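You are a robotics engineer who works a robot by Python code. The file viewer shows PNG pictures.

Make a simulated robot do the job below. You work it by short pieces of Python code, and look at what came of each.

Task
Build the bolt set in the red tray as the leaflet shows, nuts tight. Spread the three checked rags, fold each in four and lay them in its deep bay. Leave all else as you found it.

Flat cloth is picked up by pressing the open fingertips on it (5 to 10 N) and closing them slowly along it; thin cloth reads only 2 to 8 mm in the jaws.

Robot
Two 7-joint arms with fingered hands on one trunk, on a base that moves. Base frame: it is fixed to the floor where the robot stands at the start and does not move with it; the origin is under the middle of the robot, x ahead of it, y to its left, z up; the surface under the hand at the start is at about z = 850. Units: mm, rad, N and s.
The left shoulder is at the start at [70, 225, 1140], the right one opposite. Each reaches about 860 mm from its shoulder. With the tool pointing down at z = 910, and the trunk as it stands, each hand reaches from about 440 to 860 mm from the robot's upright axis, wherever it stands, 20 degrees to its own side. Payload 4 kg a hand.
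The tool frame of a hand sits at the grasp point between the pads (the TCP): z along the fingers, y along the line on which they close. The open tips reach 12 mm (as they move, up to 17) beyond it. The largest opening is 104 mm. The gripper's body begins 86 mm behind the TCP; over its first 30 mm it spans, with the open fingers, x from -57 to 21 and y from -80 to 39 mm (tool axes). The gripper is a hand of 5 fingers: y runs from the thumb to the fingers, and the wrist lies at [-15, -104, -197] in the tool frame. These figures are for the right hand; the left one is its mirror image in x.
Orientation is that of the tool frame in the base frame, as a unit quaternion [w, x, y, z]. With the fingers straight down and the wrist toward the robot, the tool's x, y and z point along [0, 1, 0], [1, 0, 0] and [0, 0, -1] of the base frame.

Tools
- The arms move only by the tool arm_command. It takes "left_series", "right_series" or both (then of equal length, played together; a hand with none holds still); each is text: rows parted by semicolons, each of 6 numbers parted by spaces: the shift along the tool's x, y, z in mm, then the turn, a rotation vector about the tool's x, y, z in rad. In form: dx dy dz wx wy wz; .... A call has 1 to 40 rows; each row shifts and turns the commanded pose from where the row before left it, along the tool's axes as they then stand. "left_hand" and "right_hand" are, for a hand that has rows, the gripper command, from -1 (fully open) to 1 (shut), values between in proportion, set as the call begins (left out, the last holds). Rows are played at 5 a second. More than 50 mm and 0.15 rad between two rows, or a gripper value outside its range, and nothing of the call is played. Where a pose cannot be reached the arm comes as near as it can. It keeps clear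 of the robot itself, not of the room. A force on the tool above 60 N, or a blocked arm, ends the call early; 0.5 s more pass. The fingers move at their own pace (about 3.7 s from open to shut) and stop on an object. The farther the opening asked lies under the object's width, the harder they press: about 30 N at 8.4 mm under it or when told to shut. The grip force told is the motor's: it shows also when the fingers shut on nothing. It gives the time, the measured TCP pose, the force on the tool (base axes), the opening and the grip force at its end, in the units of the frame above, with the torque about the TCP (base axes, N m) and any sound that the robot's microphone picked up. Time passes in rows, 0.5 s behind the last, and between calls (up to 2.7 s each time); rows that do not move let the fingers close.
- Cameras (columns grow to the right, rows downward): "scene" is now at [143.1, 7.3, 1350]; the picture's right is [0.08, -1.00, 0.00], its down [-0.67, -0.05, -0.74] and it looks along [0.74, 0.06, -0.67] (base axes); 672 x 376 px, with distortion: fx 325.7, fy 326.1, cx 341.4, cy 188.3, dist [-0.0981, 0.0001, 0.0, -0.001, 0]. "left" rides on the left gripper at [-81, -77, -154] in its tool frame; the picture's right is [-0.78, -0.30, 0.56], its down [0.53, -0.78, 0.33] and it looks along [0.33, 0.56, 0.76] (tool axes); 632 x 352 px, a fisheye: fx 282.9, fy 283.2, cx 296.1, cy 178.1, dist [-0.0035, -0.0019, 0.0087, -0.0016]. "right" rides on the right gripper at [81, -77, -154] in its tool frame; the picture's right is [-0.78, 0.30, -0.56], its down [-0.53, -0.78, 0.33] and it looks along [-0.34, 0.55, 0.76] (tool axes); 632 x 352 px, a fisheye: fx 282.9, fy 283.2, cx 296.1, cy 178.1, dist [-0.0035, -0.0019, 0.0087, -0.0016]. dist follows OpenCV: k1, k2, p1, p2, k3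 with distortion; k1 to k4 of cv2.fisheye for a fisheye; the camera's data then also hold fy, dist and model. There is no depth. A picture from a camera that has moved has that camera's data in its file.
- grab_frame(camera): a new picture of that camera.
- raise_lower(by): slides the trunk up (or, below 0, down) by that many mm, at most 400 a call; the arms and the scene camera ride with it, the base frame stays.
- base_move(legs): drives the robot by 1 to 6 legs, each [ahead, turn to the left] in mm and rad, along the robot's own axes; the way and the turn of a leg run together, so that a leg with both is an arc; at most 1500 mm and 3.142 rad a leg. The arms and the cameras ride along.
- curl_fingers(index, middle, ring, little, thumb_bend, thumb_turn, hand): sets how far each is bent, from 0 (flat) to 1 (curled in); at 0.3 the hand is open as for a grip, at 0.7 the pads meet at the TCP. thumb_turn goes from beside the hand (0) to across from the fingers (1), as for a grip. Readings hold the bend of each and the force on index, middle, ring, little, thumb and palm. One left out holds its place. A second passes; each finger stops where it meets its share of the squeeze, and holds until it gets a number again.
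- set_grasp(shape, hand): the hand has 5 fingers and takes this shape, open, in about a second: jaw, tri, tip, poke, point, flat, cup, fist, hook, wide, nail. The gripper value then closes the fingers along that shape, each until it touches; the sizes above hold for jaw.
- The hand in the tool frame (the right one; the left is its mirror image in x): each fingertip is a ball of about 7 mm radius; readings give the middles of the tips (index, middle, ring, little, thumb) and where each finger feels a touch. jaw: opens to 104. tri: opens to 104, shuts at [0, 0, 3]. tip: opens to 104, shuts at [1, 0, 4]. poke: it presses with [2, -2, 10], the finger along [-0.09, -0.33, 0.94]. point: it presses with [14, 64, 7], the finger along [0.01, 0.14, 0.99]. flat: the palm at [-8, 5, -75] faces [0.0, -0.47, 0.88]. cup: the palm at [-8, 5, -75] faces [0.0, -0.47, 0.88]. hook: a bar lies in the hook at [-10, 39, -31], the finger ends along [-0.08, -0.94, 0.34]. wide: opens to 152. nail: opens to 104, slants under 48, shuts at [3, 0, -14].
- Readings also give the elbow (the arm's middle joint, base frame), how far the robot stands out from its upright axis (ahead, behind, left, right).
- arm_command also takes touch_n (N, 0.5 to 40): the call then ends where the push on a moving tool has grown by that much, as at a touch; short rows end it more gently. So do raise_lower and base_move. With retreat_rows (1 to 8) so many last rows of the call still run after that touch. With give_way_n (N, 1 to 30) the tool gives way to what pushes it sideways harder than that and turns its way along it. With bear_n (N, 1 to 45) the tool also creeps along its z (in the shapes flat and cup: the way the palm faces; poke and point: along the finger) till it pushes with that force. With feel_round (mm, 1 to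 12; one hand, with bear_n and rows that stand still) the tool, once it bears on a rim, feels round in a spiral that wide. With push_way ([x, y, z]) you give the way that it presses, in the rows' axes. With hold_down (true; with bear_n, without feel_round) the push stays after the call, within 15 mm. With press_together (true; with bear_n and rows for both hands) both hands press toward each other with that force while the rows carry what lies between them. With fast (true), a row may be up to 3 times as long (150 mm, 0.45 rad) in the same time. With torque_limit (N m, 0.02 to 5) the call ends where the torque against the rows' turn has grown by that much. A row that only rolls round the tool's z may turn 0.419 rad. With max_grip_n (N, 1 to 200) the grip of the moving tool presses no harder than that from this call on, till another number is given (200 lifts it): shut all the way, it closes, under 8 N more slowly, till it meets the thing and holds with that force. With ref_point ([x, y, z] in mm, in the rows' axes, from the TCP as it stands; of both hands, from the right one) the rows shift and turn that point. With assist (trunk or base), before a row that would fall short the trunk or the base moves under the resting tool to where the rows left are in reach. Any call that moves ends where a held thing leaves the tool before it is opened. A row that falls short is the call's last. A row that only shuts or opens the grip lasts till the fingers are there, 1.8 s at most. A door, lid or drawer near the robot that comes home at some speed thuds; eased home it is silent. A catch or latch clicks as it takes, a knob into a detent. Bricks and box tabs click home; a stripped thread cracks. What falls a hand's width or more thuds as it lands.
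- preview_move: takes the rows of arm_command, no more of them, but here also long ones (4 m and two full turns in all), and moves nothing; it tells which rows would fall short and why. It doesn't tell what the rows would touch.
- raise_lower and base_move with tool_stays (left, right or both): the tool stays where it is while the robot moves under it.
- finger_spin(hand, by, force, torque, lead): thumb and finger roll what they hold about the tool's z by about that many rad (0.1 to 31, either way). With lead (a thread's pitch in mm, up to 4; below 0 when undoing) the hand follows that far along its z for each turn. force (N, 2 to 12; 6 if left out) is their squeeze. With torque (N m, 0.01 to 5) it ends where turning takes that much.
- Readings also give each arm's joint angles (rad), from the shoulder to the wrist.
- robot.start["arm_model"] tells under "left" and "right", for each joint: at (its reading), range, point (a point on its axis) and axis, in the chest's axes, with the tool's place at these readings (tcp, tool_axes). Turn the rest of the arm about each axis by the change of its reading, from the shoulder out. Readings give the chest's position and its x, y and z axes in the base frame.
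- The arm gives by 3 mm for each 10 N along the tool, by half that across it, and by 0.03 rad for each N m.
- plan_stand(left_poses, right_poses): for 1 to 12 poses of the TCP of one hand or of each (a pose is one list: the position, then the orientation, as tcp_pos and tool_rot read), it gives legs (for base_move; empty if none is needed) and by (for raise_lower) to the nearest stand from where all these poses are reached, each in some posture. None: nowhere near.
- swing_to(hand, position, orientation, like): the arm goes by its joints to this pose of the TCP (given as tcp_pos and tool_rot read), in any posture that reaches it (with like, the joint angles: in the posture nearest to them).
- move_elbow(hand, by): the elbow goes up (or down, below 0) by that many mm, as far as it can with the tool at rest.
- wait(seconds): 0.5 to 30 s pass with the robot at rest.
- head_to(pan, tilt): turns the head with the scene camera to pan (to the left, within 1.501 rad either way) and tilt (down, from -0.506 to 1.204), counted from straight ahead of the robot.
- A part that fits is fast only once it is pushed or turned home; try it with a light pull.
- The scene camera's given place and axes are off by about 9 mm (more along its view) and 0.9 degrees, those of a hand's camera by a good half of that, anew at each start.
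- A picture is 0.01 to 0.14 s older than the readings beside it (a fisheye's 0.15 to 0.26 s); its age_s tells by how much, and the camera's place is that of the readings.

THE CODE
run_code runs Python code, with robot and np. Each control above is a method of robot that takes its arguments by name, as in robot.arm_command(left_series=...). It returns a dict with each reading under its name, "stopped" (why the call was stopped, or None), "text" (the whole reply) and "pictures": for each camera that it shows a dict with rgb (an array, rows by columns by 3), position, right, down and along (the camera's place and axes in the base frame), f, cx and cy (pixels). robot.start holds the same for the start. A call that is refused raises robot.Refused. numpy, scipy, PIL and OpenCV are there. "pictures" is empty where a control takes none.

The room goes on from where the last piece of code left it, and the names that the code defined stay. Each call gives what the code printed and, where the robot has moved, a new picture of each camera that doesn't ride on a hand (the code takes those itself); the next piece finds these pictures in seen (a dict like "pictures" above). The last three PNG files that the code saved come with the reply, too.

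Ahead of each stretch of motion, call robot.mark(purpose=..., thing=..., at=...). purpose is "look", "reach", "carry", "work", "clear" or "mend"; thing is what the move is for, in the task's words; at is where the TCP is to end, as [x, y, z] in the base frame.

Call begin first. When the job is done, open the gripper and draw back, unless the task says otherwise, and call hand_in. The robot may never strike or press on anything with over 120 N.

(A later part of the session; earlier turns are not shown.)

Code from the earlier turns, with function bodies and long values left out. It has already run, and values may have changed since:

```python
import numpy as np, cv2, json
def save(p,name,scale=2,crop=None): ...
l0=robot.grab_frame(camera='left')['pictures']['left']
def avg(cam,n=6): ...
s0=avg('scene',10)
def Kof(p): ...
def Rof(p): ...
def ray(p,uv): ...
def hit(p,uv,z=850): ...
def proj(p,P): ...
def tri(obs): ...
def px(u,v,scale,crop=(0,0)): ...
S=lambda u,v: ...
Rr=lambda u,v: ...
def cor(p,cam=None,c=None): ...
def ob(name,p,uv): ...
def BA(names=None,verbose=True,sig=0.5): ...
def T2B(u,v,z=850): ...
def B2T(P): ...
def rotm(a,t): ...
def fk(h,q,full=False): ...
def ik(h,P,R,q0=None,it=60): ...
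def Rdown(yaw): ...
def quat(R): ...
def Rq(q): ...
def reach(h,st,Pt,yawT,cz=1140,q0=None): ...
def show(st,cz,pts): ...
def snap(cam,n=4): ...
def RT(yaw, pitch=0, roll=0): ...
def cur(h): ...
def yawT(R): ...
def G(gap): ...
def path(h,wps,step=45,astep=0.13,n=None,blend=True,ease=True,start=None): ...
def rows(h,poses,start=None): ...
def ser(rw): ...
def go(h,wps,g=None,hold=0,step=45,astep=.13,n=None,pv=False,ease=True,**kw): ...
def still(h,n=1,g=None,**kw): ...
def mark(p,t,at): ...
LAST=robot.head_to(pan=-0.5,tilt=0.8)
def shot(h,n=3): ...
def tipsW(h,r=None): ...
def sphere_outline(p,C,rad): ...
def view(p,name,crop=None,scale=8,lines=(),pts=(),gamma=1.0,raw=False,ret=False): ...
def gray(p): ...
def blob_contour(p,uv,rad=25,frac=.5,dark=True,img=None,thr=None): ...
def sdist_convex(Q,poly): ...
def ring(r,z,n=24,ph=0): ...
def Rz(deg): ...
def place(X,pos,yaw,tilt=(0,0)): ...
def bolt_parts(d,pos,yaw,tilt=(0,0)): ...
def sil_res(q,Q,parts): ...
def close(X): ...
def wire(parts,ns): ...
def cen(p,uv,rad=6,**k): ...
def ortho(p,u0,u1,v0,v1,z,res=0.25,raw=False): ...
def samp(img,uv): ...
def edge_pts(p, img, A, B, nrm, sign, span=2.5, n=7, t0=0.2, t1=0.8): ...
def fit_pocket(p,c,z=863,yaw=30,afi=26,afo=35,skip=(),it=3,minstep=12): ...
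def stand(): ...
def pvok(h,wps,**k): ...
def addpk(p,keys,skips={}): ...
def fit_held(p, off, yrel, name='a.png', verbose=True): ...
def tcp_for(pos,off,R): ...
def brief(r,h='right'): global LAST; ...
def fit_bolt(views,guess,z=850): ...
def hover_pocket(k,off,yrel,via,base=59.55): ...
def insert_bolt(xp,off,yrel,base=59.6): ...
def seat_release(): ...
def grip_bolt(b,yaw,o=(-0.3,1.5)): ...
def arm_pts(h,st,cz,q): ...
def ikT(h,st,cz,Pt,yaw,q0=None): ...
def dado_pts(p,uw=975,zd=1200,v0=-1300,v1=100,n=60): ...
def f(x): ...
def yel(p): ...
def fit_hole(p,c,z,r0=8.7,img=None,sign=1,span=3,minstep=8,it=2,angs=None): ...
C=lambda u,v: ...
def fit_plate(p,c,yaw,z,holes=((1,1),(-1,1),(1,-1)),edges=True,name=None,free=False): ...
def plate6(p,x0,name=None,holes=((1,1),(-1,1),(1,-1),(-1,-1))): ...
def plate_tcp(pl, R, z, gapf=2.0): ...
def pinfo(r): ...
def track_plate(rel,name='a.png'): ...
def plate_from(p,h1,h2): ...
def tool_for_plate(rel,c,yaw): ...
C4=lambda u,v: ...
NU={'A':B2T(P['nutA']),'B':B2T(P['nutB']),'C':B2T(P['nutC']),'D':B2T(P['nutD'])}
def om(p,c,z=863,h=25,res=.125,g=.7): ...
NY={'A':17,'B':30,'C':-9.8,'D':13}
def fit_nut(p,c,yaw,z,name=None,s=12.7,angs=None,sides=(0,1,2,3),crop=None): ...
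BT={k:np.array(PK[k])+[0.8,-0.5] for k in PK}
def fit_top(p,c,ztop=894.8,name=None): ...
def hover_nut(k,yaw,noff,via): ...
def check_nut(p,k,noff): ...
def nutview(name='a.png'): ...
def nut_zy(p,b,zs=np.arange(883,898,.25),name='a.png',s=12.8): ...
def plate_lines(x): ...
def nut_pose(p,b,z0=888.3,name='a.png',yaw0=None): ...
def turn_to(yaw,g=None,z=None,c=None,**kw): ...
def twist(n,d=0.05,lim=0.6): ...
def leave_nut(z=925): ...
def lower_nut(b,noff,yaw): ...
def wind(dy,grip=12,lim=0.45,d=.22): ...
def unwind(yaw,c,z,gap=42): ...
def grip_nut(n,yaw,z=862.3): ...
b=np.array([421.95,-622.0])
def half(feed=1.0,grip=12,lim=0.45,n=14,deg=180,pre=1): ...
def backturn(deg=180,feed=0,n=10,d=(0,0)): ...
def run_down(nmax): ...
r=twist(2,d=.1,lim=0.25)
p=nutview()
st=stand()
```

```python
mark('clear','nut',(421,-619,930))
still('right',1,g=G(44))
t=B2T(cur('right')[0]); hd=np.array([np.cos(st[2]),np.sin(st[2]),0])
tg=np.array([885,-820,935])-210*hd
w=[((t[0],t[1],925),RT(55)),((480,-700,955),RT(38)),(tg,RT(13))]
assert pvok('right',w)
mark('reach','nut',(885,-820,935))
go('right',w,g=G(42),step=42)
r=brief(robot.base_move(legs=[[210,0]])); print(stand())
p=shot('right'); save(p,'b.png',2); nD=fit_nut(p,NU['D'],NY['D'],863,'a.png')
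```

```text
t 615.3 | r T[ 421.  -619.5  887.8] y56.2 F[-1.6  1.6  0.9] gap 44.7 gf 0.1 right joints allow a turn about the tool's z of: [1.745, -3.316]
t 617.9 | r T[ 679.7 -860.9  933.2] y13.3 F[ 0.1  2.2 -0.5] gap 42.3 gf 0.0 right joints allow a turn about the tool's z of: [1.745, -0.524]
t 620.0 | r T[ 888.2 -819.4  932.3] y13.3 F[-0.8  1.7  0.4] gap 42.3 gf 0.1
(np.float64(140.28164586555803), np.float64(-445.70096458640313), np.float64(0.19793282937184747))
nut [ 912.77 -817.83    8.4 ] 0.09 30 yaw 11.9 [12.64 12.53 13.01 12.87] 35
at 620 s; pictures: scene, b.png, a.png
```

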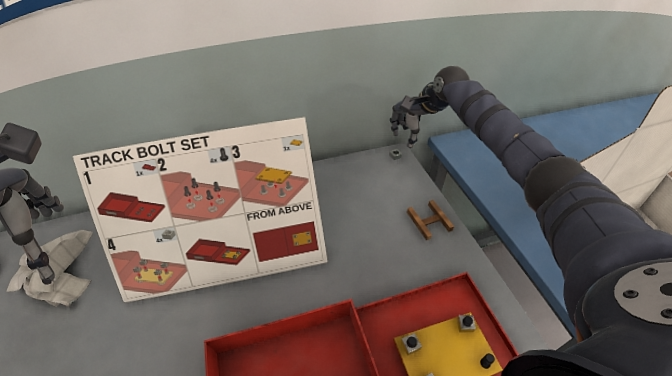

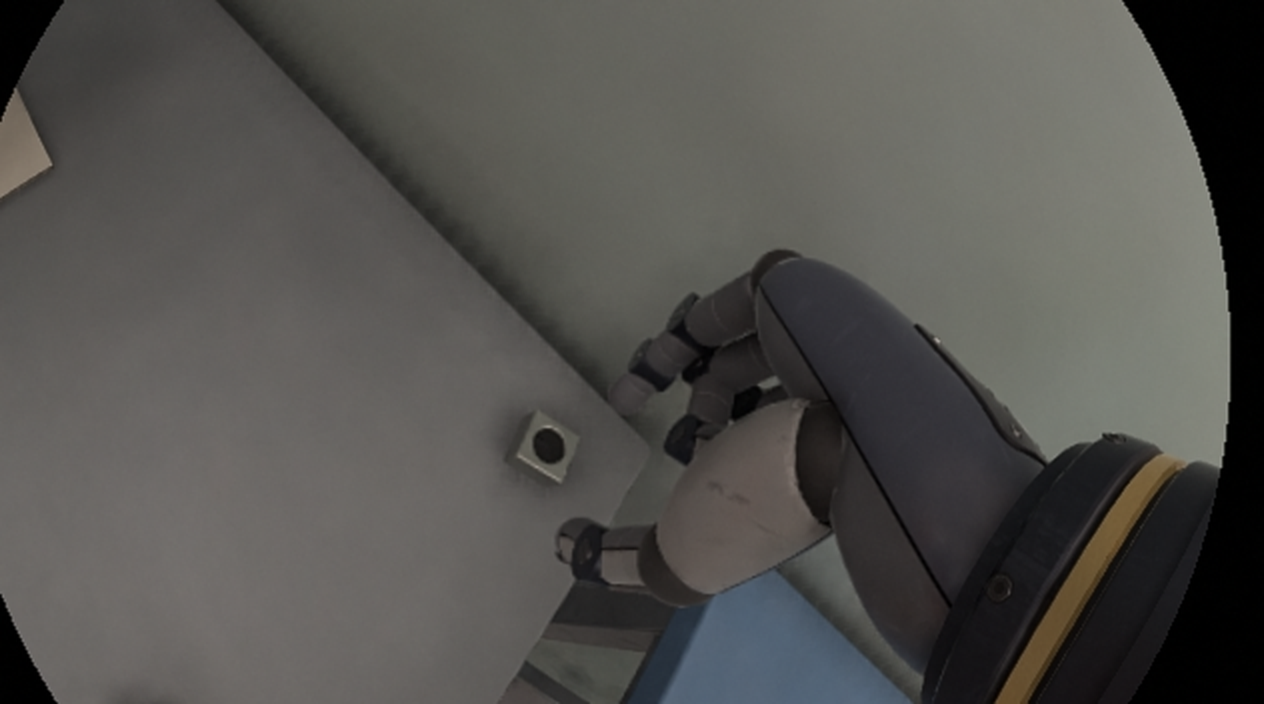

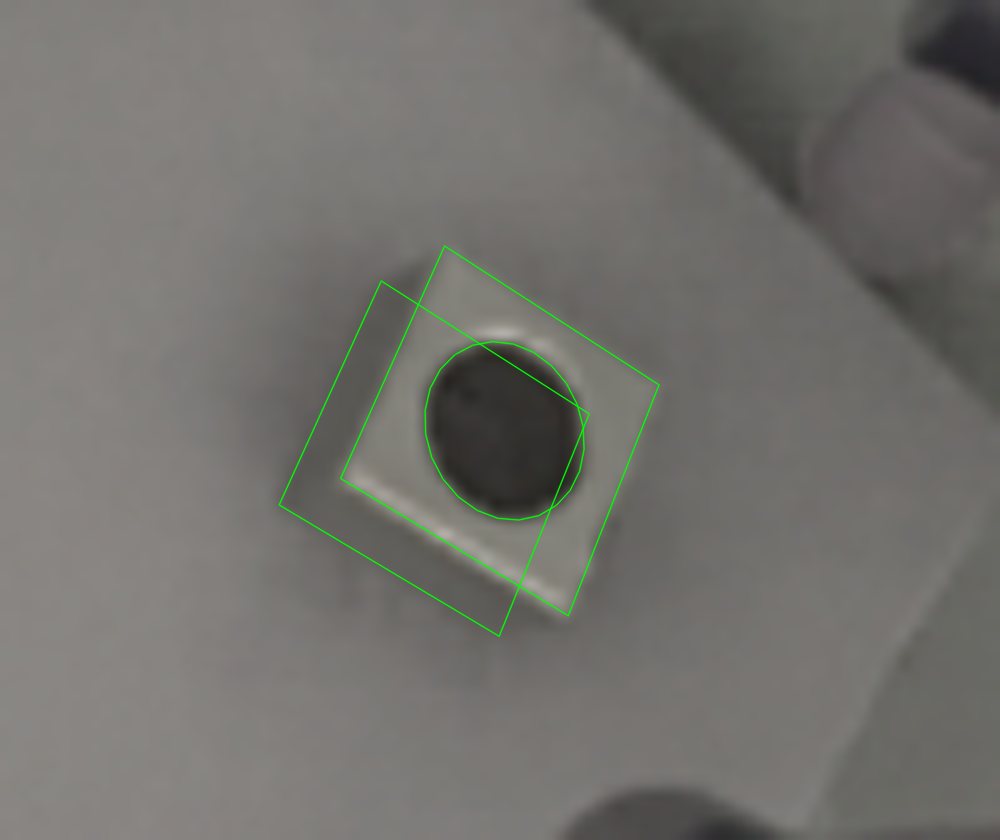

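```python
print(B2T(hit(cor(p),np.array([[150,44],[280,177],[322,220.]]),850)))
p=grip_nut(nD,12)
tp,tR=p['tcp']; n=fit_nut(p,nD,12,863,'a.png',sides=(1,3)); noff=tR.T@(T2B(n[0],n[1],863)-tp); print(noff)
```

```text
[[ 965.43 -591.82  850.  ]
 [ 964.18 -798.38  850.  ]
 [ 962.82 -864.61  850.  ]]
t 621.7 | r T[ 911.6 -818.2  863. ] y11.8 F[-0.4  0.7  1.6] gap 37.6 gf 0.1 right joints allow a turn about the tool's z of: [1.222, 0.0]
err [-1.94 -0.59  0.7 ]
t 622.3 | r T[ 913.8 -817.4  862.8] y11.8 F[-0.2  1.2  1.8] gap 37.4 gf 0.0 right joints allow a turn about the tool's z of: [1.222, 0.0]
t 624.0 | r T[ 913.6 -817.4  862.7] y11.8 F[-0.6  1.5  2.2] gap 20.1 gf 12.3 right joints allow a turn about the tool's z of: [1.222, 0.0]
   [[0.5, 14.9, 4.4], [-9.1, -3.0, -54.5], [0.1, -19.8, 3.3]] [11.9, 0.0, 0.0, 0.0, 11.8, 0.0] [[-0.1, 10.6, 4.0], None, None, None, [0.2, -14.6, 3.1]] [-0.15, 1.42, 2.18] [-0.27, -0.11, -0.07]
nut [ 910.98 -818.95    8.4 ] 0.19 30 yaw 12.3 [12.7 13.5 12.7 12.5] 16
[-0.94 -2.86 -0.3 ]
at 624 s; pictures: scene, a.png
```

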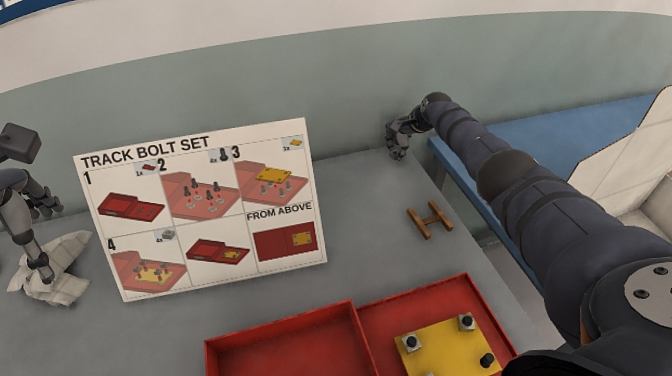

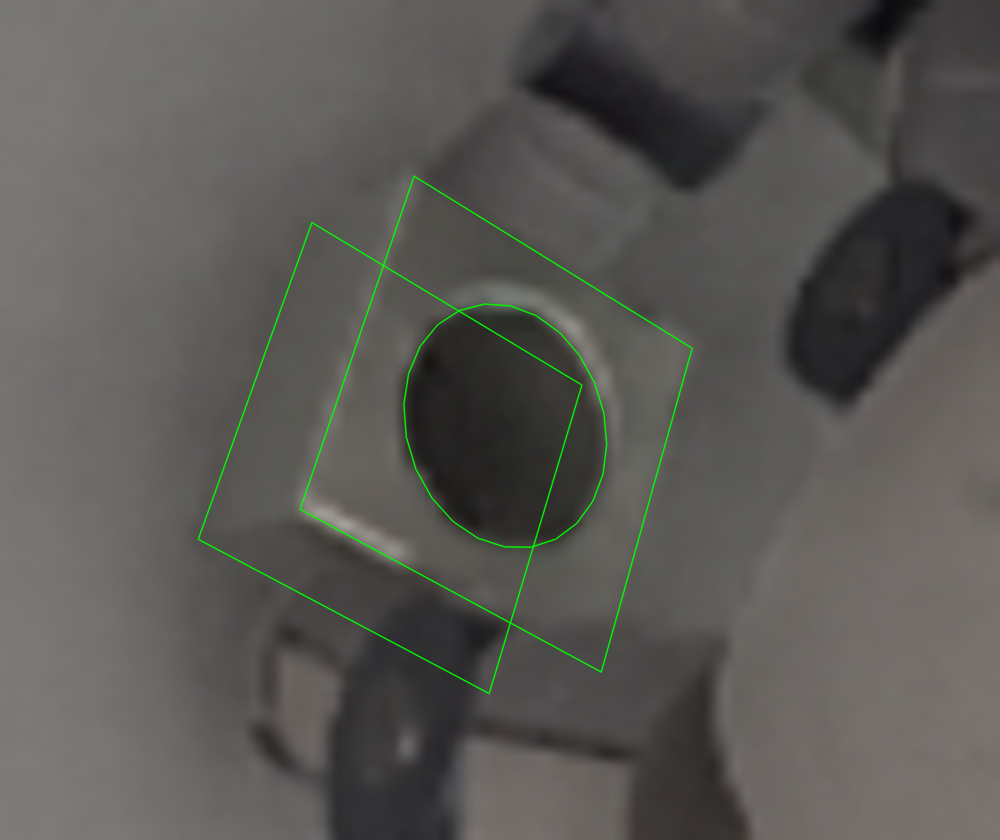

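```python
t=B2T(cur('right')[0]); st=stand(); hd=np.array([np.cos(st[2]),np.sin(st[2]),0]); R=RT(135)
tg=tcp_for([*BT['pk4'],940],noff,R)
w=[((t[0]-3,t[1],895),RT(12)),((860,-805,940),RT(20)),((720,-745,950),RT(70)),(tg+240*hd,R)]
assert pvok('right',w)
mark('carry','nut',tg-[0,0,45])
go('right',w,step=42)
r=brief(robot.base_move(legs=[[-240,0]])); print(stand()); pinfo(r)
p=shot('right'); noff2,b=check_nut(p,'pk4',noff); print(b, LAST['right_joint angles'])
```

```text
t 628.4 | r T[ 585.2 -684.   939.5] y135.2 F[ 1.1  1.5 -0.3] gap 20.1 gf 12.1 right joints allow a turn about the tool's z of: [1.396, -1.92]
t 630.6 | r T[ 350.1 -730.5  940.3] y135.2 F[0.2 2.1 0.1] gap 18.5 gf 12.5
(np.float64(-97.84819746813189), np.float64(-493.4104784580861), np.float64(0.19807275000897256))
   [[0.7, 16.8, 4.2], [-9.5, -3.3, -59.1], [0.4, -18.5, 3.1]] [11.7, 0.0, 0.0, 0.0, 11.6, 0.0] [[0.9, 12.7, 4.2], None, None, None, [1.1, -13.6, 3.3]] None [-0.35, -0.23, 0.14]
nut [ 349.83 -733.55    8.91] 0.2 26 yaw 134.3 [12.7  12.46 12.7  11.84] 10
noff [ 2.36 -1.97 -0.32]
top [ 351.01 -729.53] med 0.23 12
[ 351.01 -729.53] [0.497, 1.031, -0.532, 1.721, 1.759, -1.761, -1.67]
at 631 s; pictures: scene, a.png
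```

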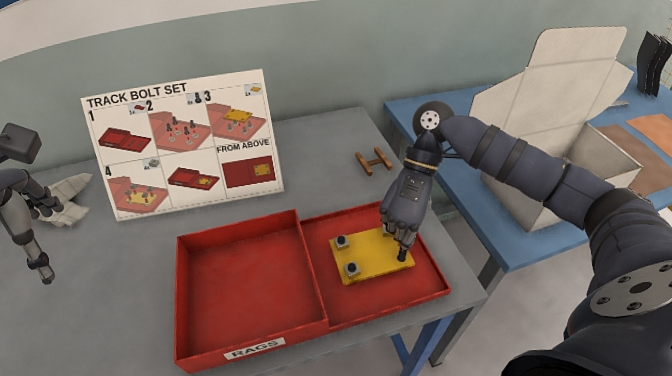

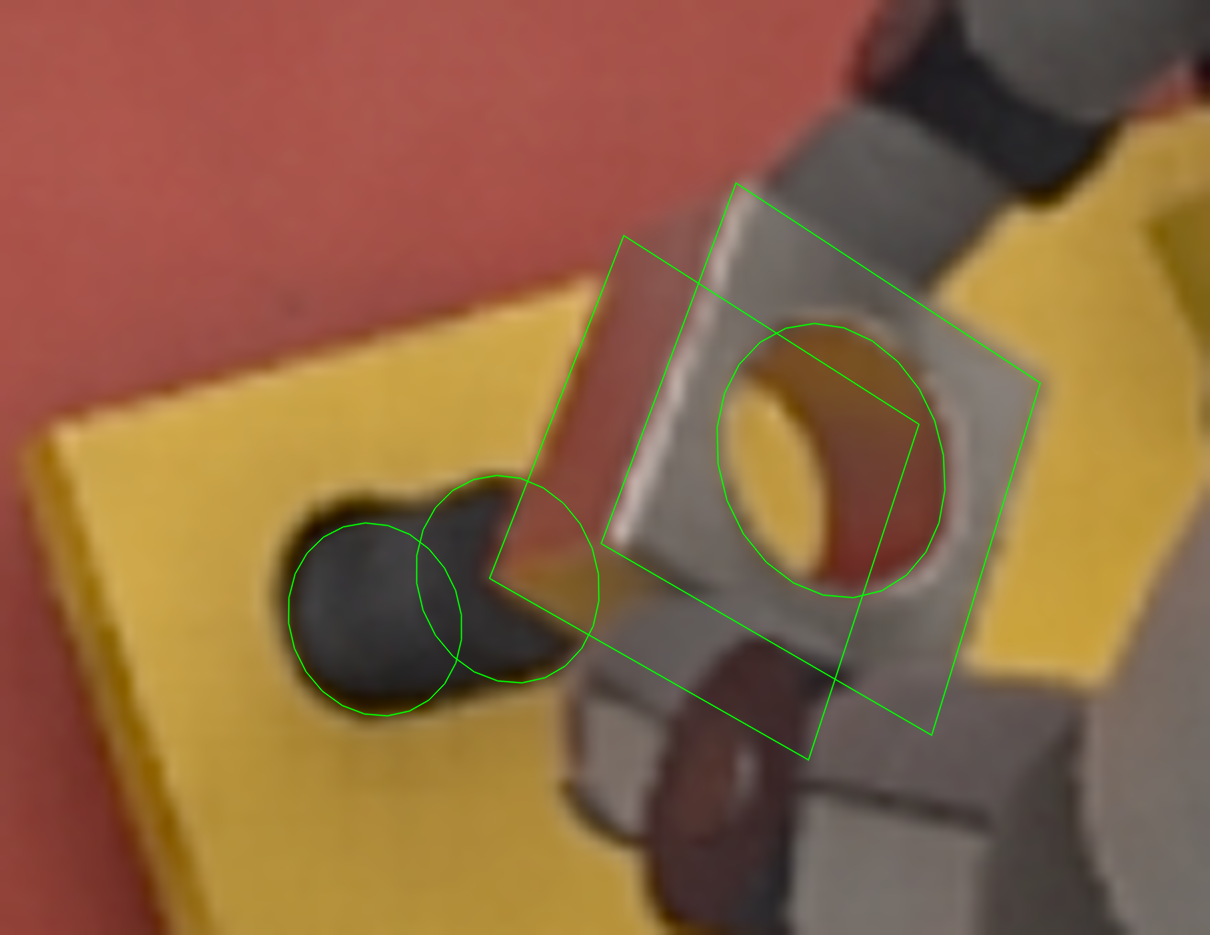

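```python
tp,tR=p['tcp']; c0=B2T(tp+tR@np.array([1.2,-1.3,-.32]))
c,ny=nut_pose(p,c0,z0=c0[2],yaw0=45)
noff2=tR.T@(T2B(*c)-tp); print(noff2)
x,e,n=fit_hole(p,c,c[2],8.4,img=p['rgb'][...,2].astype(float),sign=1,span=2.0,minstep=6,it=3); print(x,e,n, tR.T@(T2B(x[0],x[1],c[2])-tp))
```

```text
nut at [ 349.38 -732.8   940.61] yaw 44.0 score 12.7
[ 2.15 -1.12 -0.33]
[ 349.76 -732.75    8.37] 0.23 30 [ 1.85 -1.36 -0.32]
at 631 s; pictures: a.png
```

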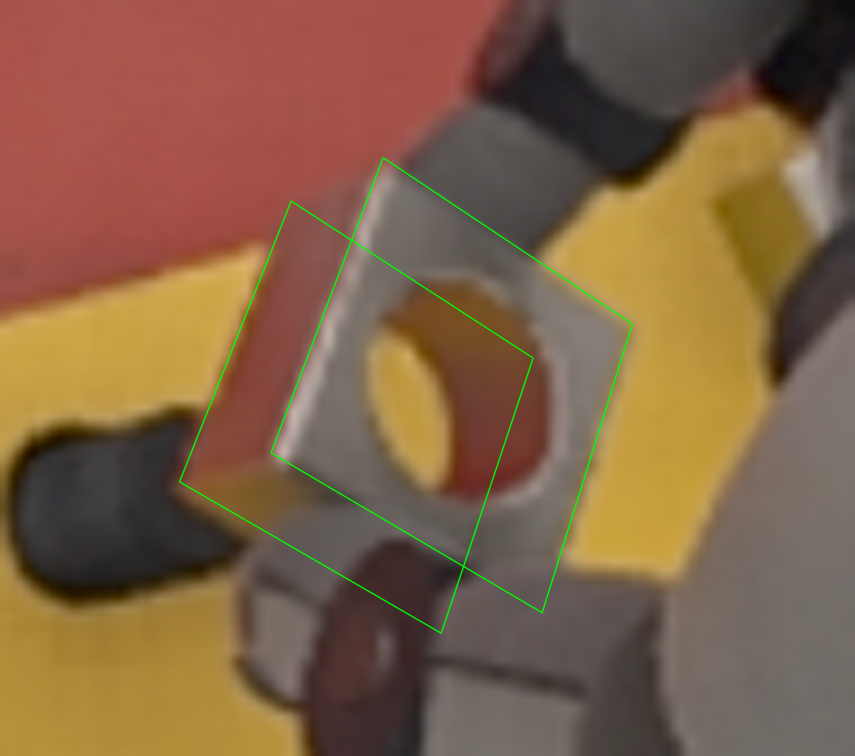

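```python
noff=np.array([1.8,-1.25,-.32]); b=np.array([351.2,-729.6])
c=lower_nut(b,noff,135)
```

```text
t 631.6 | r T[ 352.4 -727.3  911.5] y135.2 F[0.2 2.3 0.4] gap 18.5 gf 11.6 right joints allow a turn about the tool's z of: [1.396, -1.92]
t 633.8 | r T[ 352.1 -727.9  896.1] y135.2 F[2.4 1.7 1.4] gap 18.5 gf 11.7 right joints allow a turn about the tool's z of: [3.84, -1.92] stopped in row 8 (right hand): the force on the tool changed by as much as was asked; the commanded pose now lies on the row's line, as far along as the tool got
   [[0.4, 15.5, 3.4], [-9.5, -3.3, -59.1], [1.1, -20.6, 2.8]] [10.2, 0.0, 0.0, 0.1, 12.3, 0.1] [[0.9, 10.6, 3.5], None, None, None, [0.9, -14.7, 3.2]] None [-0.2, -0.21, 0.18]
 nut top [ 351.72 -730.05  896.41]
at 634 s; pictures: scene, a.png
```

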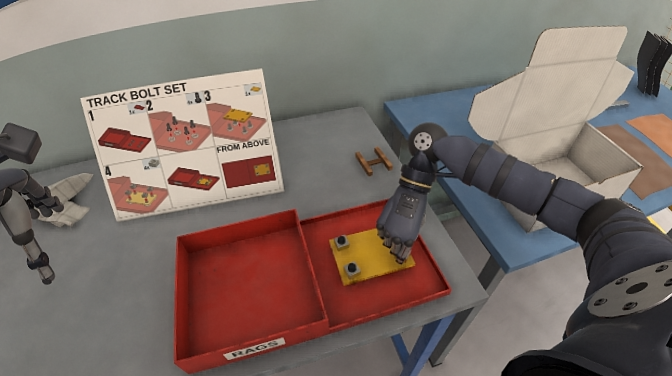

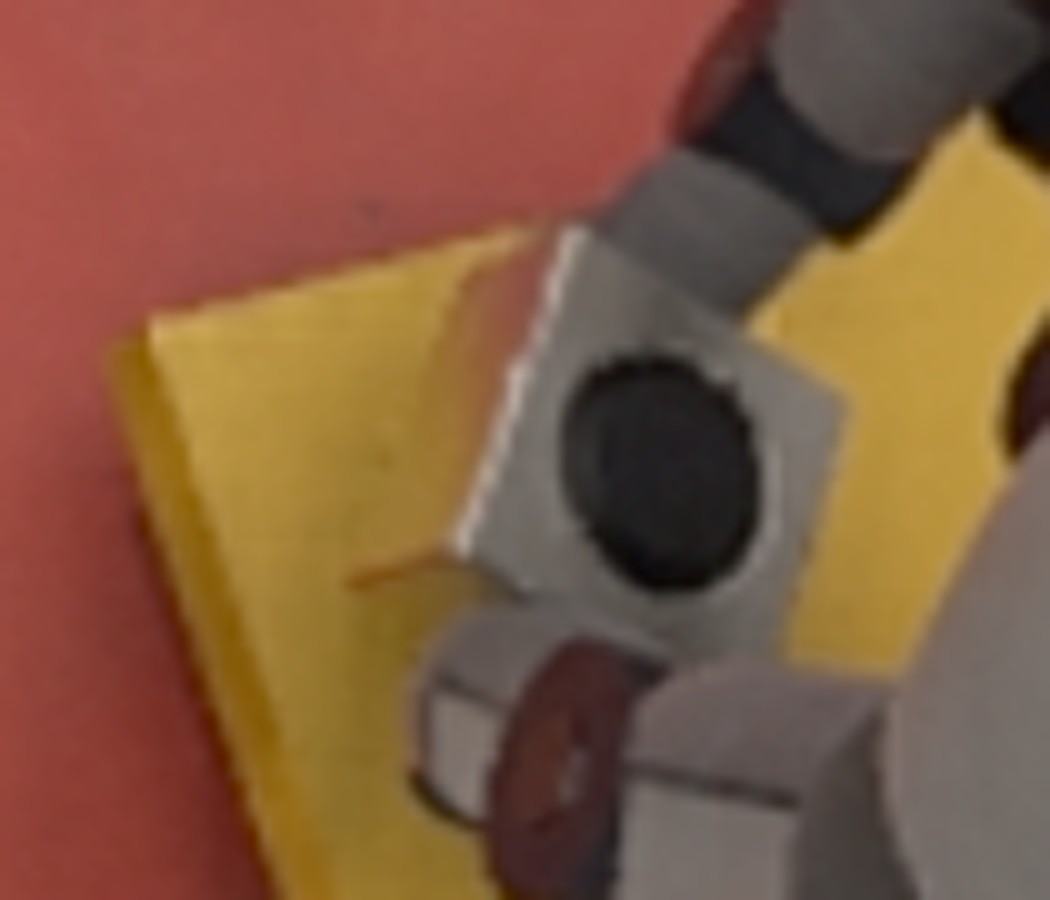

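```python
rw='; '.join(['0 0 %.3f 0 0 %.5f'%(1.8/14,np.pi/14)]*14)
tx=robot.preview_move(right_series=rw)['text']; print(tx[:200]); assert 'every row' in tx
mark('work','nut',(b[0],b[1],888))
r=brief(robot.arm_command(right_series=rw,torque_limit=.45,ref_point=[1.8,-2.2,0])); pinfo(r)
assert not r['stopped']
brief(robot.arm_command(right_series='; '.join(['0 0 0 0 0 0','1.5 -1.6 0 0 0 -0.31416']+['0 0 0 0 0 -0.31416']*9),right_hand=G(42)))
r=half(1.0)
if not r['stopped']: backturn(); r=half(1.0)
p=nutview()
for z in (892,893,894): nut_pose(p,b,z0=z,name=None)
```

```text
every row is in reach
right fingertips at the last pose, as now bent (base frame): [[643.0, -511.0, 891.0], [623.0, -515.0, 954.0], [615.0, -529.0, 961.0], [610.0, -540.0, 965.0], [610.0, -500.0, 892.
t 637.0 | r T[ 353.6 -731.3  894.9] y-45.4 F[ 1.7  4.4 -0.3] gap 18.9 gf 12.3 right joints allow a turn about the tool's z of: [0.175, -4.887]
   [[0.9, 16.0, 3.9], [-9.5, -3.3, -59.1], [3.1, -18.8, 3.2]] [11.4, 0.0, 0.1, 0.0, 11.3, 0.1] [[0.9, 12.0, 4.2], None, None, None, [3.4, -13.6, 3.0]] None [-0.07, -0.07, -0.01]
Traceback (most recent call last):
  File "code132", line 6, in <module>
    brief(robot.arm_command(right_series='; '.join(['0 0 0 0 0 0','1.5 -1.6 0 0 0 -0.31416']+['0 0 0 0 0 -0.31416']*9),right_hand=G(42)))
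          ~~~~~~~~~~~~~~~~~^^^^^^^^^^^^^^^^^^^^^^^^^^^^^^^^^^^^^^^^^^^^^^^^^^^^^^^^^^^^^^^^^^^^^^^^^^^^^^^^^^^^^^^^^^^^^^^^^^^^^^^^^^^^^
Refused: row 2 steps farther than a row can; nothing moved
at 637 s; pictures: scene
```

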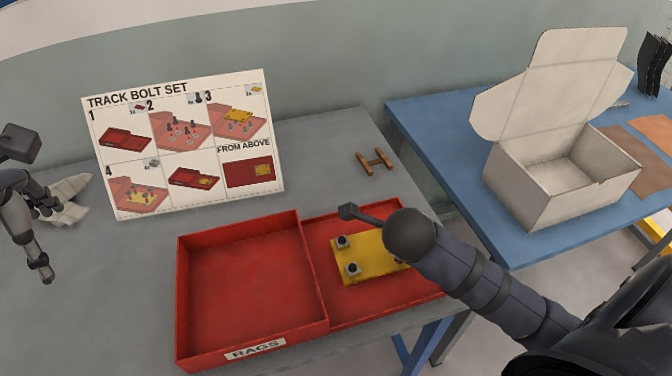

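```python
a=-(np.pi-.14)/10
brief(robot.arm_command(right_series='; '.join(['0 0 0 0 0 0','1.7 -1.0 0 0 0 -0.14']+['0 0 0 0 0 %.5f'%a]*10),right_hand=G(42)))
r=half(1.3)
if not r['stopped']: backturn(); r=half(1.2)
p=nutview()
for z in (892,893,894): nut_pose(p,b,z0=z,name=None)
```

```text
t 641.2 | r T[ 353.3 -730.7  895. ] y135.1 F[0.  2.3 0.9] gap 43.5 gf 0.0 right joints allow a turn about the tool's z of: [1.396, -1.745]
t 647.5 | r T[ 353.4 -729.8  893.6] y-45.2 F[1.6 5.3 1.4] gap 21.9 gf 11.5 right joints allow a turn about the tool's z of: [0.175, -1.571]
   [[1.2, 18.1, 3.4], [-7.7, -2.5, -58.8], [0.7, -18.0, 3.2]] [11.1, 0.0, 0.0, 0.0, 11.5, 0.0] [[1.2, 13.5, 4.1], None, None, None, [0.5, -12.7, 3.1]] None [-0.33, -0.08, 0.02]
t 651.2 | r T[ 353.  -730.   893.4] y134.7 F[-0.8  1.4  1.9] gap 41.3 gf 0.1 right joints allow a turn about the tool's z of: [1.396, -1.745]
t 656.7 | r T[ 353.6 -729.8  892.3] y-45.3 F[1.6 4.3 0.7] gap 18.7 gf 12.3 right joints allow a turn about the tool's z of: [0.698, -1.571]
   [[1.0, 16.9, 5.2], [-7.8, -2.7, -57.6], [2.1, -17.8, 3.5]] [11.9, 0.0, 0.1, 0.1, 11.6, 0.0] [[1.8, 12.9, 3.8], None, None, None, [2.1, -12.5, 3.5]] None [-0.21, -0.17, -0.08]
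nut at [ 353.6  -730.95  892.  ] yaw 41.5 score 12.2
nut at [ 353.6  -730.15  893.  ] yaw 41.0 score 12.1
nut at [ 353.85 -729.1   894.  ] yaw 40.5 score 12.0
at 657 s; pictures: scene, a.png
```

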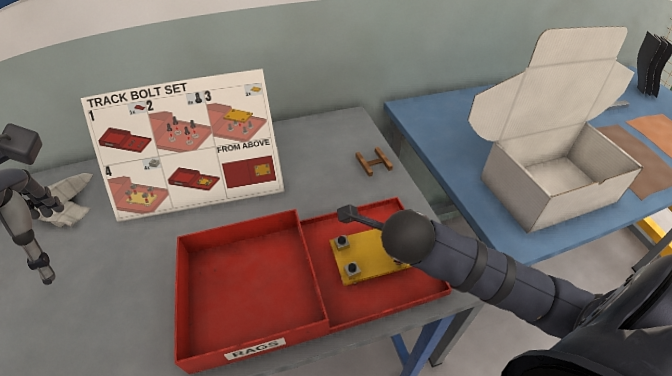

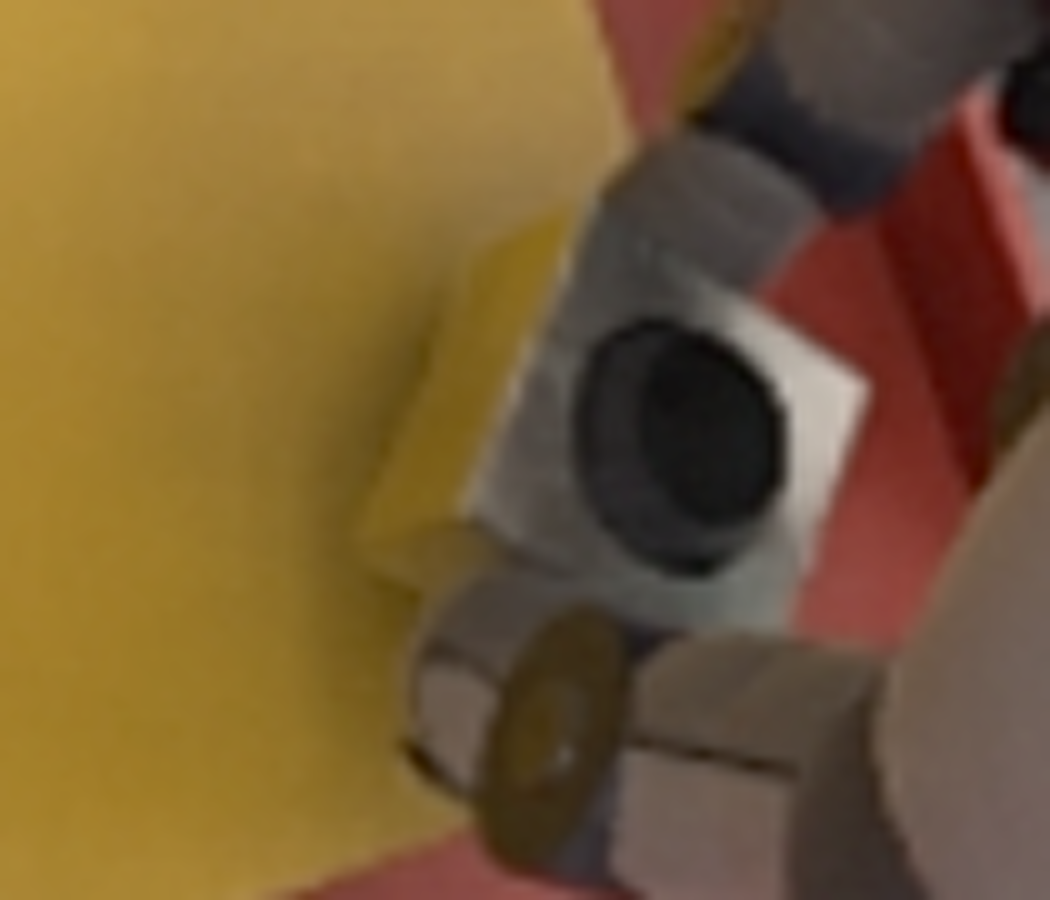

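```python
for i in range(5):
    backturn(); z=cur('right')[0][2]
    r=half(float(np.clip(z-887.8,-0.3,1.25)),grip=12 if i<4 else 28,lim=.45 if i<4 else .65,n=14 if i<4 else 22)
    if r['stopped']: print(r['stopped']); break
p=nutview()
for z in (887.2,888.2): nut_pose(p,b+[2,0],z0=z,name=None)
```

```text
t 660.8 | r T[ 352.1 -731.4  892. ] y134.8 F[0.2 1.8 0.7] gap 42.2 gf 0.0 right joints allow a turn about the tool's z of: [1.396, -1.745]
t 665.2 | r T[ 353.8 -728.6  890.6] y-45.4 F[-1.6  6.4  1.1] gap 21.1 gf 11.5 right joints allow a turn about the tool's z of: [0.175, -1.571]
   [[0.0, 17.2, 4.2], [-9.1, -2.1, -59.4], [1.3, -17.4, 3.3]] [10.0, 0.0, 0.0, 0.1, 12.1, 0.0] [[1.4, 14.0, 3.7], None, None, None, [0.2, -11.7, 2.5]] None [-0.32, -0.17, -0.29]
t 669.5 | r T[ 352.8 -731.2  890.9] y134.9 F[-1.1  1.9  0.8] gap 42.2 gf 0.1 right joints allow a turn about the tool's z of: [1.396, -1.745]
t 674.0 | r T[ 353.8 -729.   889.2] y-45.4 F[1.3 5.3 0.9] gap 22.4 gf 12.3 right joints allow a turn about the tool's z of: [0.175, -1.571]
   [[0.8, 17.6, 4.3], [-9.5, -2.1, -58.8], [0.5, -17.9, 3.3]] [11.3, 0.0, 0.1, 0.1, 12.2, 0.0] [[1.3, 14.0, 4.0], None, None, None, [0.0, -12.0, 2.4]] None [-0.11, -0.02, -0.07]
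t 679.1 | r T[ 352.6 -731.   889.8] y134.8 F[-0.3  1.9 -0.1] gap 42.7 gf 0.1 right joints allow a turn about the tool's z of: [1.396, -1.745]
t 683.7 | r T[ 354.  -729.5  888.2] y-45.7 F[0.8 7.3 0. ] gap 20.9 gf 11.6 right joints allow a turn about the tool's z of: [0.175, -1.571]
   [[-0.2, 17.7, 3.8], [-7.9, -2.8, -59.4], [2.2, -18.0, 3.6]] [11.4, 0.0, 0.0, 0.0, 12.3, 0.0] [[0.0, 12.3, 3.4], None, None, None, [1.2, -12.8, 3.1]] None [-0.21, -0.41, -0.04]
t 688.2 | r T[ 353.1 -730.3  887.5] y134.9 F[-1.   2.3  0.4] gap 42.7 gf 0.1 right joints allow a turn about the tool's z of: [1.396, -1.745]
t 692.7 | r T[ 354.  -729.7  887.4] y-45.3 F[2.3 4.9 1.5] gap 21.4 gf 11.9 right joints allow a turn about the tool's z of: [0.175, -1.571]
   [[2.1, 18.0, 4.0], [-7.6, -2.3, -57.8], [1.6, -17.6, 2.8]] [18.3, 0.0, 0.1, 0.1, 10.5, 0.1] [[3.4, 14.9, 7.4], None, None, None, [1.6, -12.7, 2.1]] None [-0.27, -0.1, -0.04]
t 696.4 | r T[ 353.4 -730.5  887.5] y134.8 F[0.1 0.5 0.1] gap 42.3 gf 0.0 right joints allow a turn about the tool's z of: [1.396, -1.745]
t 702.5 | r T[ 354.3 -729.3  887.2] y-45.3 F[1.5 6.9 0.1] gap 17.2 gf 28.1 right joints allow a turn about the tool's z of: [0.175, -1.571]
   [[-0.4, 16.5, 4.1], [-8.6, -3.4, -58.8], [1.5, -17.7, 2.7]] [36.1, 0.1, 0.1, 0.1, 25.8, 0.0] [[1.3, 14.0, 5.7], None, None, None, [1.6, -12.7, 2.8]] None [-0.43, -0.46, -0.07]
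nut at [ 353.45 -730.65  887.2 ] yaw 40.0 score 10.6
nut at [ 353.45 -729.85  888.2 ] yaw 40.0 score 10.6
at 702 s; pictures: scene, a.png
```

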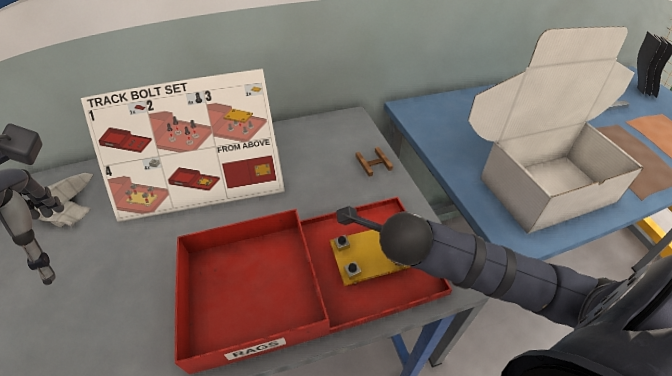

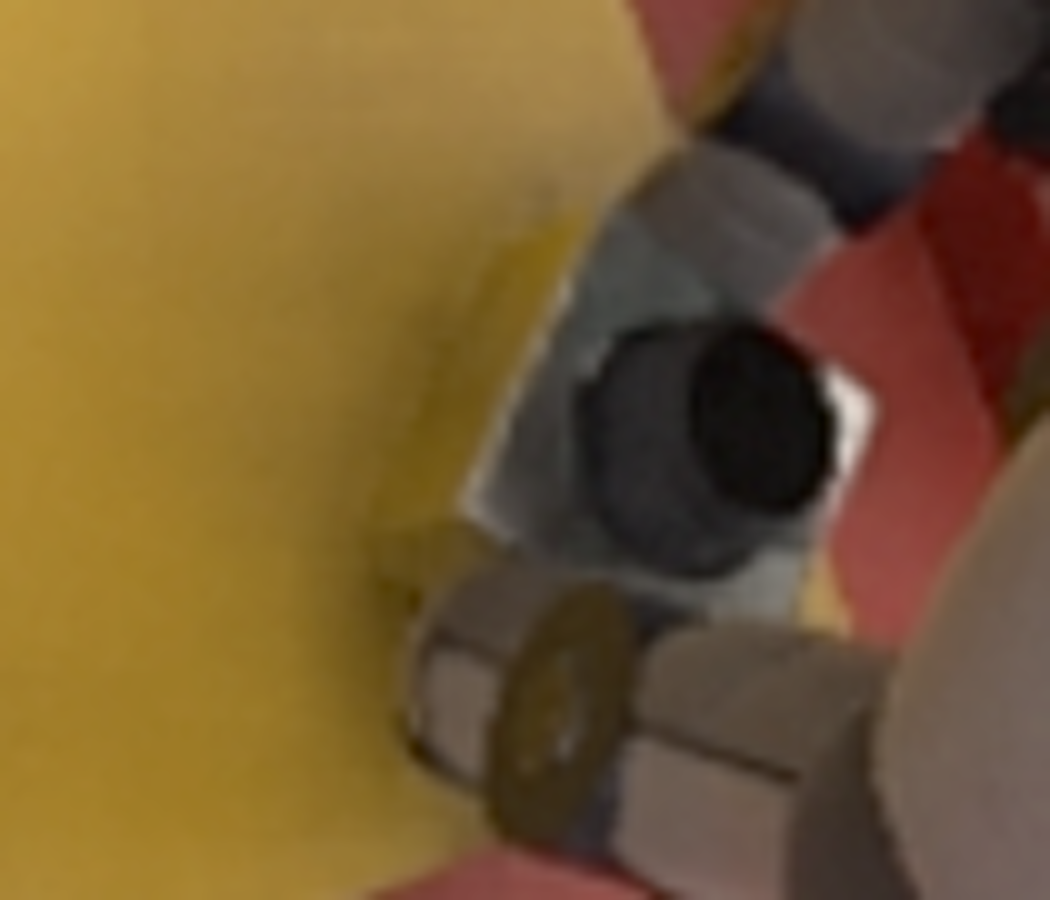

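```python
backturn(deg=173)
r=half(0,grip=28,lim=0.8,n=18,deg=100); print(r['stopped'])
p=nutview(); nut_pose(p,b+[2,0],z0=887.2,name=None)
```

```text
t 706.7 | r T[ 352.3 -730.9  888.3] y127.9 F[0.7 2.4 0.8] gap 41.3 gf 0.0 right joints allow a turn about the tool's z of: [1.222, -1.92]
t 713.0 | r T[ 350.4 -722.8  887.1] y29.5 F[-6.9 12.3  0. ] gap 13.4 gf 27.7 right joints allow a turn about the tool's z of: [1.396, -0.175]
   [[4.3, 12.6, 2.7], [-8.7, -1.7, -58.8], [-18.1, -16.3, -0.9]] [55.8, 0.0, 0.0, 0.1, 42.6, 0.0] [[0.8, 11.3, 6.2], None, None, None, [-14.1, -13.6, -2.1]] None [0.39, 0.12, 0.97]
None
nut at [ 355.1  -729.05  887.2 ] yaw 83.0 score 11.7
at 713 s; pictures: scene, a.png
```

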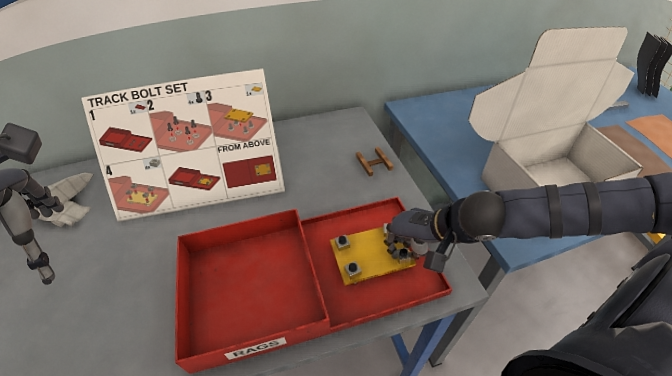

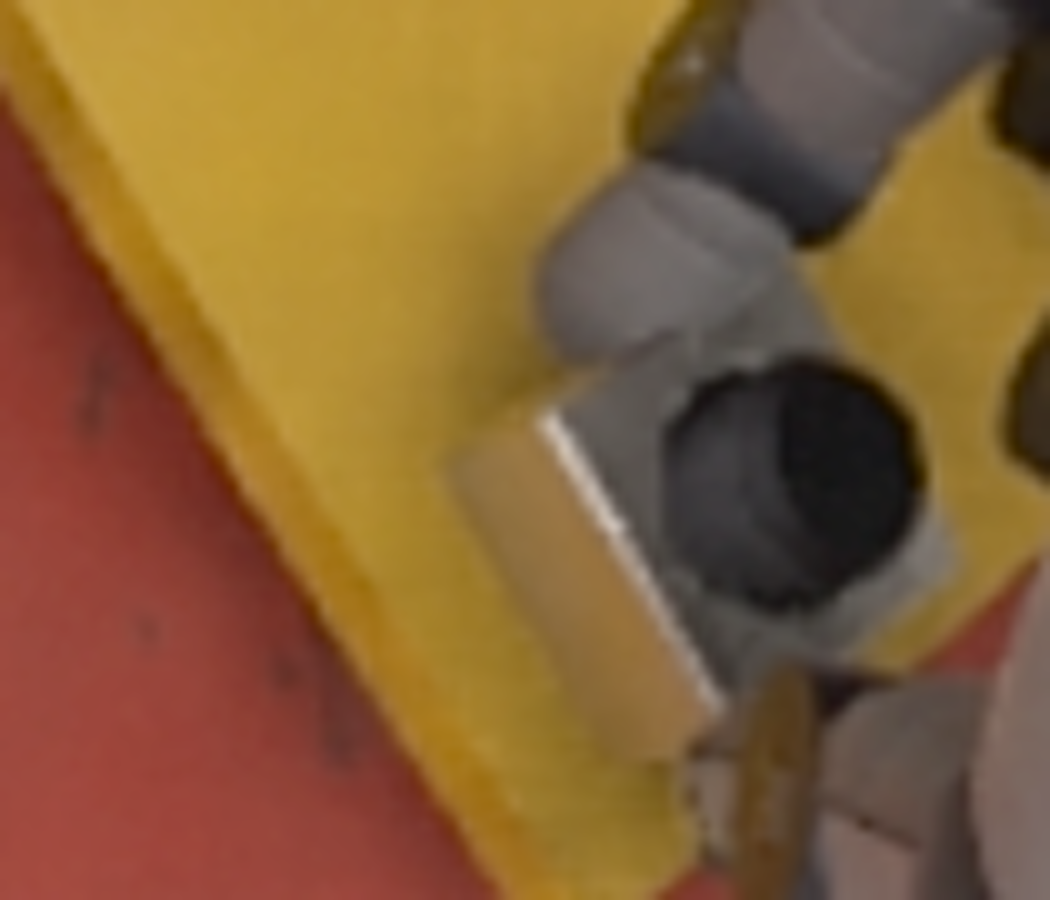

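```python
mark('clear','nut',(352,-700,990))
still('right',1,g=G(46))
t=B2T(cur('right')[0])
go('right',[((t[0],t[1],925),RT(31)),((380,-690,1000),RT(35))],step=35)
pb=shot('right'); sA=snap('scene')
mark('look','checked rags',(380,-690,1000))
brief(robot.head_to(pan=0.75,tilt=0.55),'both')
sB=snap('scene'); save(sB,'a.png',2.5)
view(sA,'b.png',(310,200,440,310),8,gamma=.8)
```

```text
t 715.8 | r T[ 349.3 -721.7  887.4] y31.8 F[0.8 0.5 0.3] gap 47.8 gf 0.1 right hand out of reach, approached as far as the arm can: row 1 (row 1: the arm can't take that pose from this posture; short by 0.0 mm and 0.087 rad) right joints allow a turn about the tool's z of: [1.571, -0.175]
t 717.2 | r T[ 383.3 -698.6 1000.5] y35.2 F[-0.4  1.2 -0.2] gap 47.4 gf 0.0 right joints allow a turn about the tool's z of: [1.222, -3.491]
t 719.0 | l T[ 359.6 -219.9 1146.5] y11.5 F[-0.2 -0.8  1.2] gap 103.7 gf 0.0 | r T[ 383.2 -698.8 1000.1] y35.0 F[-0.4  1.1 -0.3] gap 47.4 gf 0.1
at 719 s; pictures: scene, a.png, b.png
```

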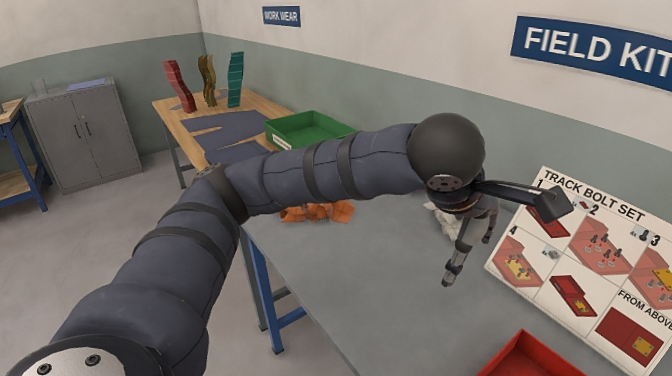

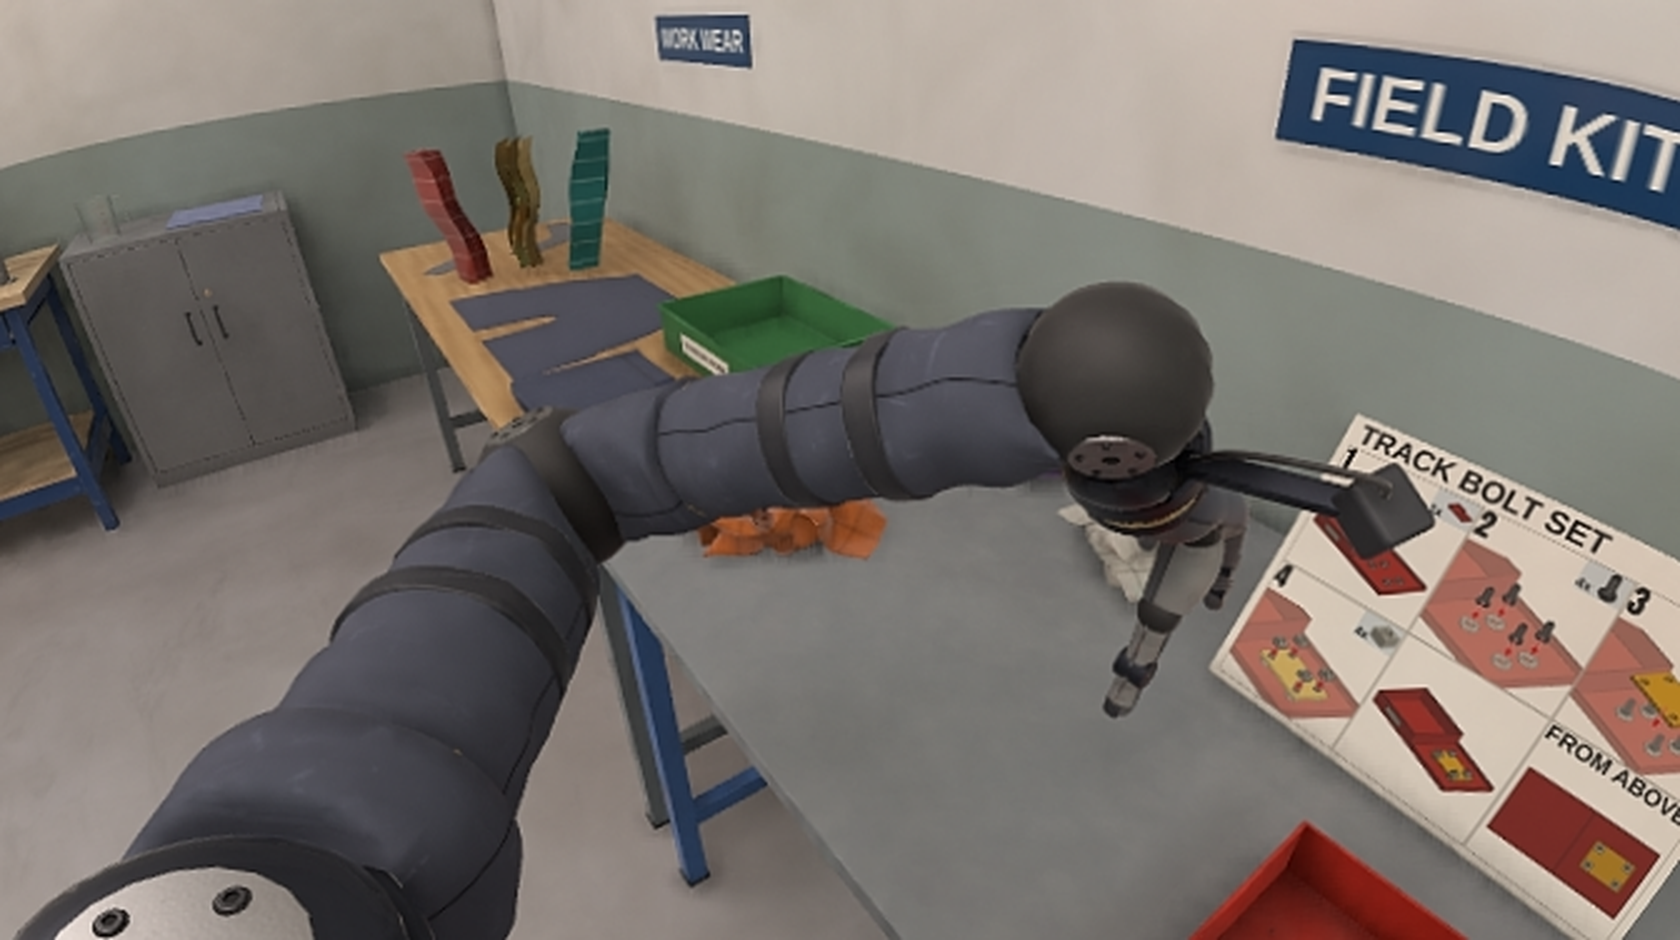

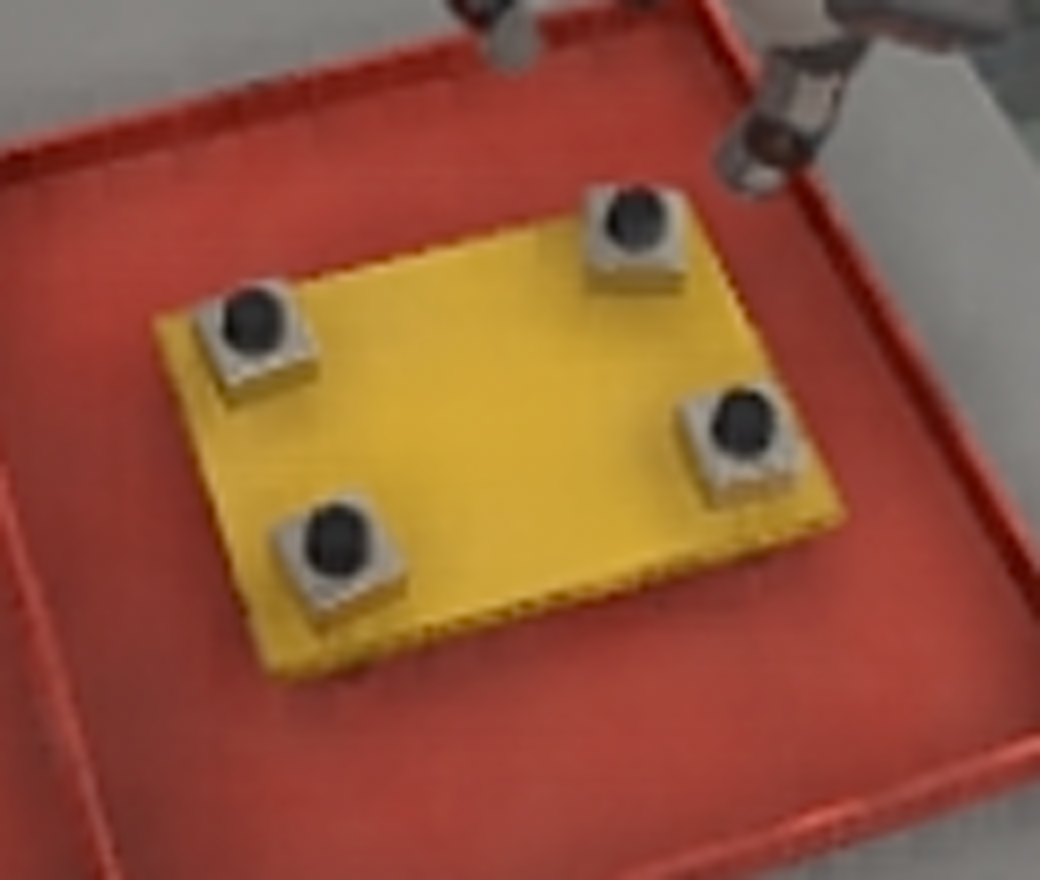

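```python
lA=shot('left'); save(lA,'a.png',2.5)
for nm in ['s0','l0','r0','s1','s2']:
    pp=globals()[nm]; print(nm,pp.get('cam'),B2T(pp['position']))
save(s0,'b.png',2.5); save(l0,'c.png',2.5)
```

```text
s0 scene [ 132.49  -54.56 1350.  ]
l0 left [ 425.07  -92.42 1175.1 ]
r0 right [ 262.44 -307.55 1242.4 ]
s1 scene [ 127.53   14.27 1343.7 ]
s2 scene [  76.35  -98.92 1335.1 ]
at 719 s; pictures: a.png, b.png, c.png
```

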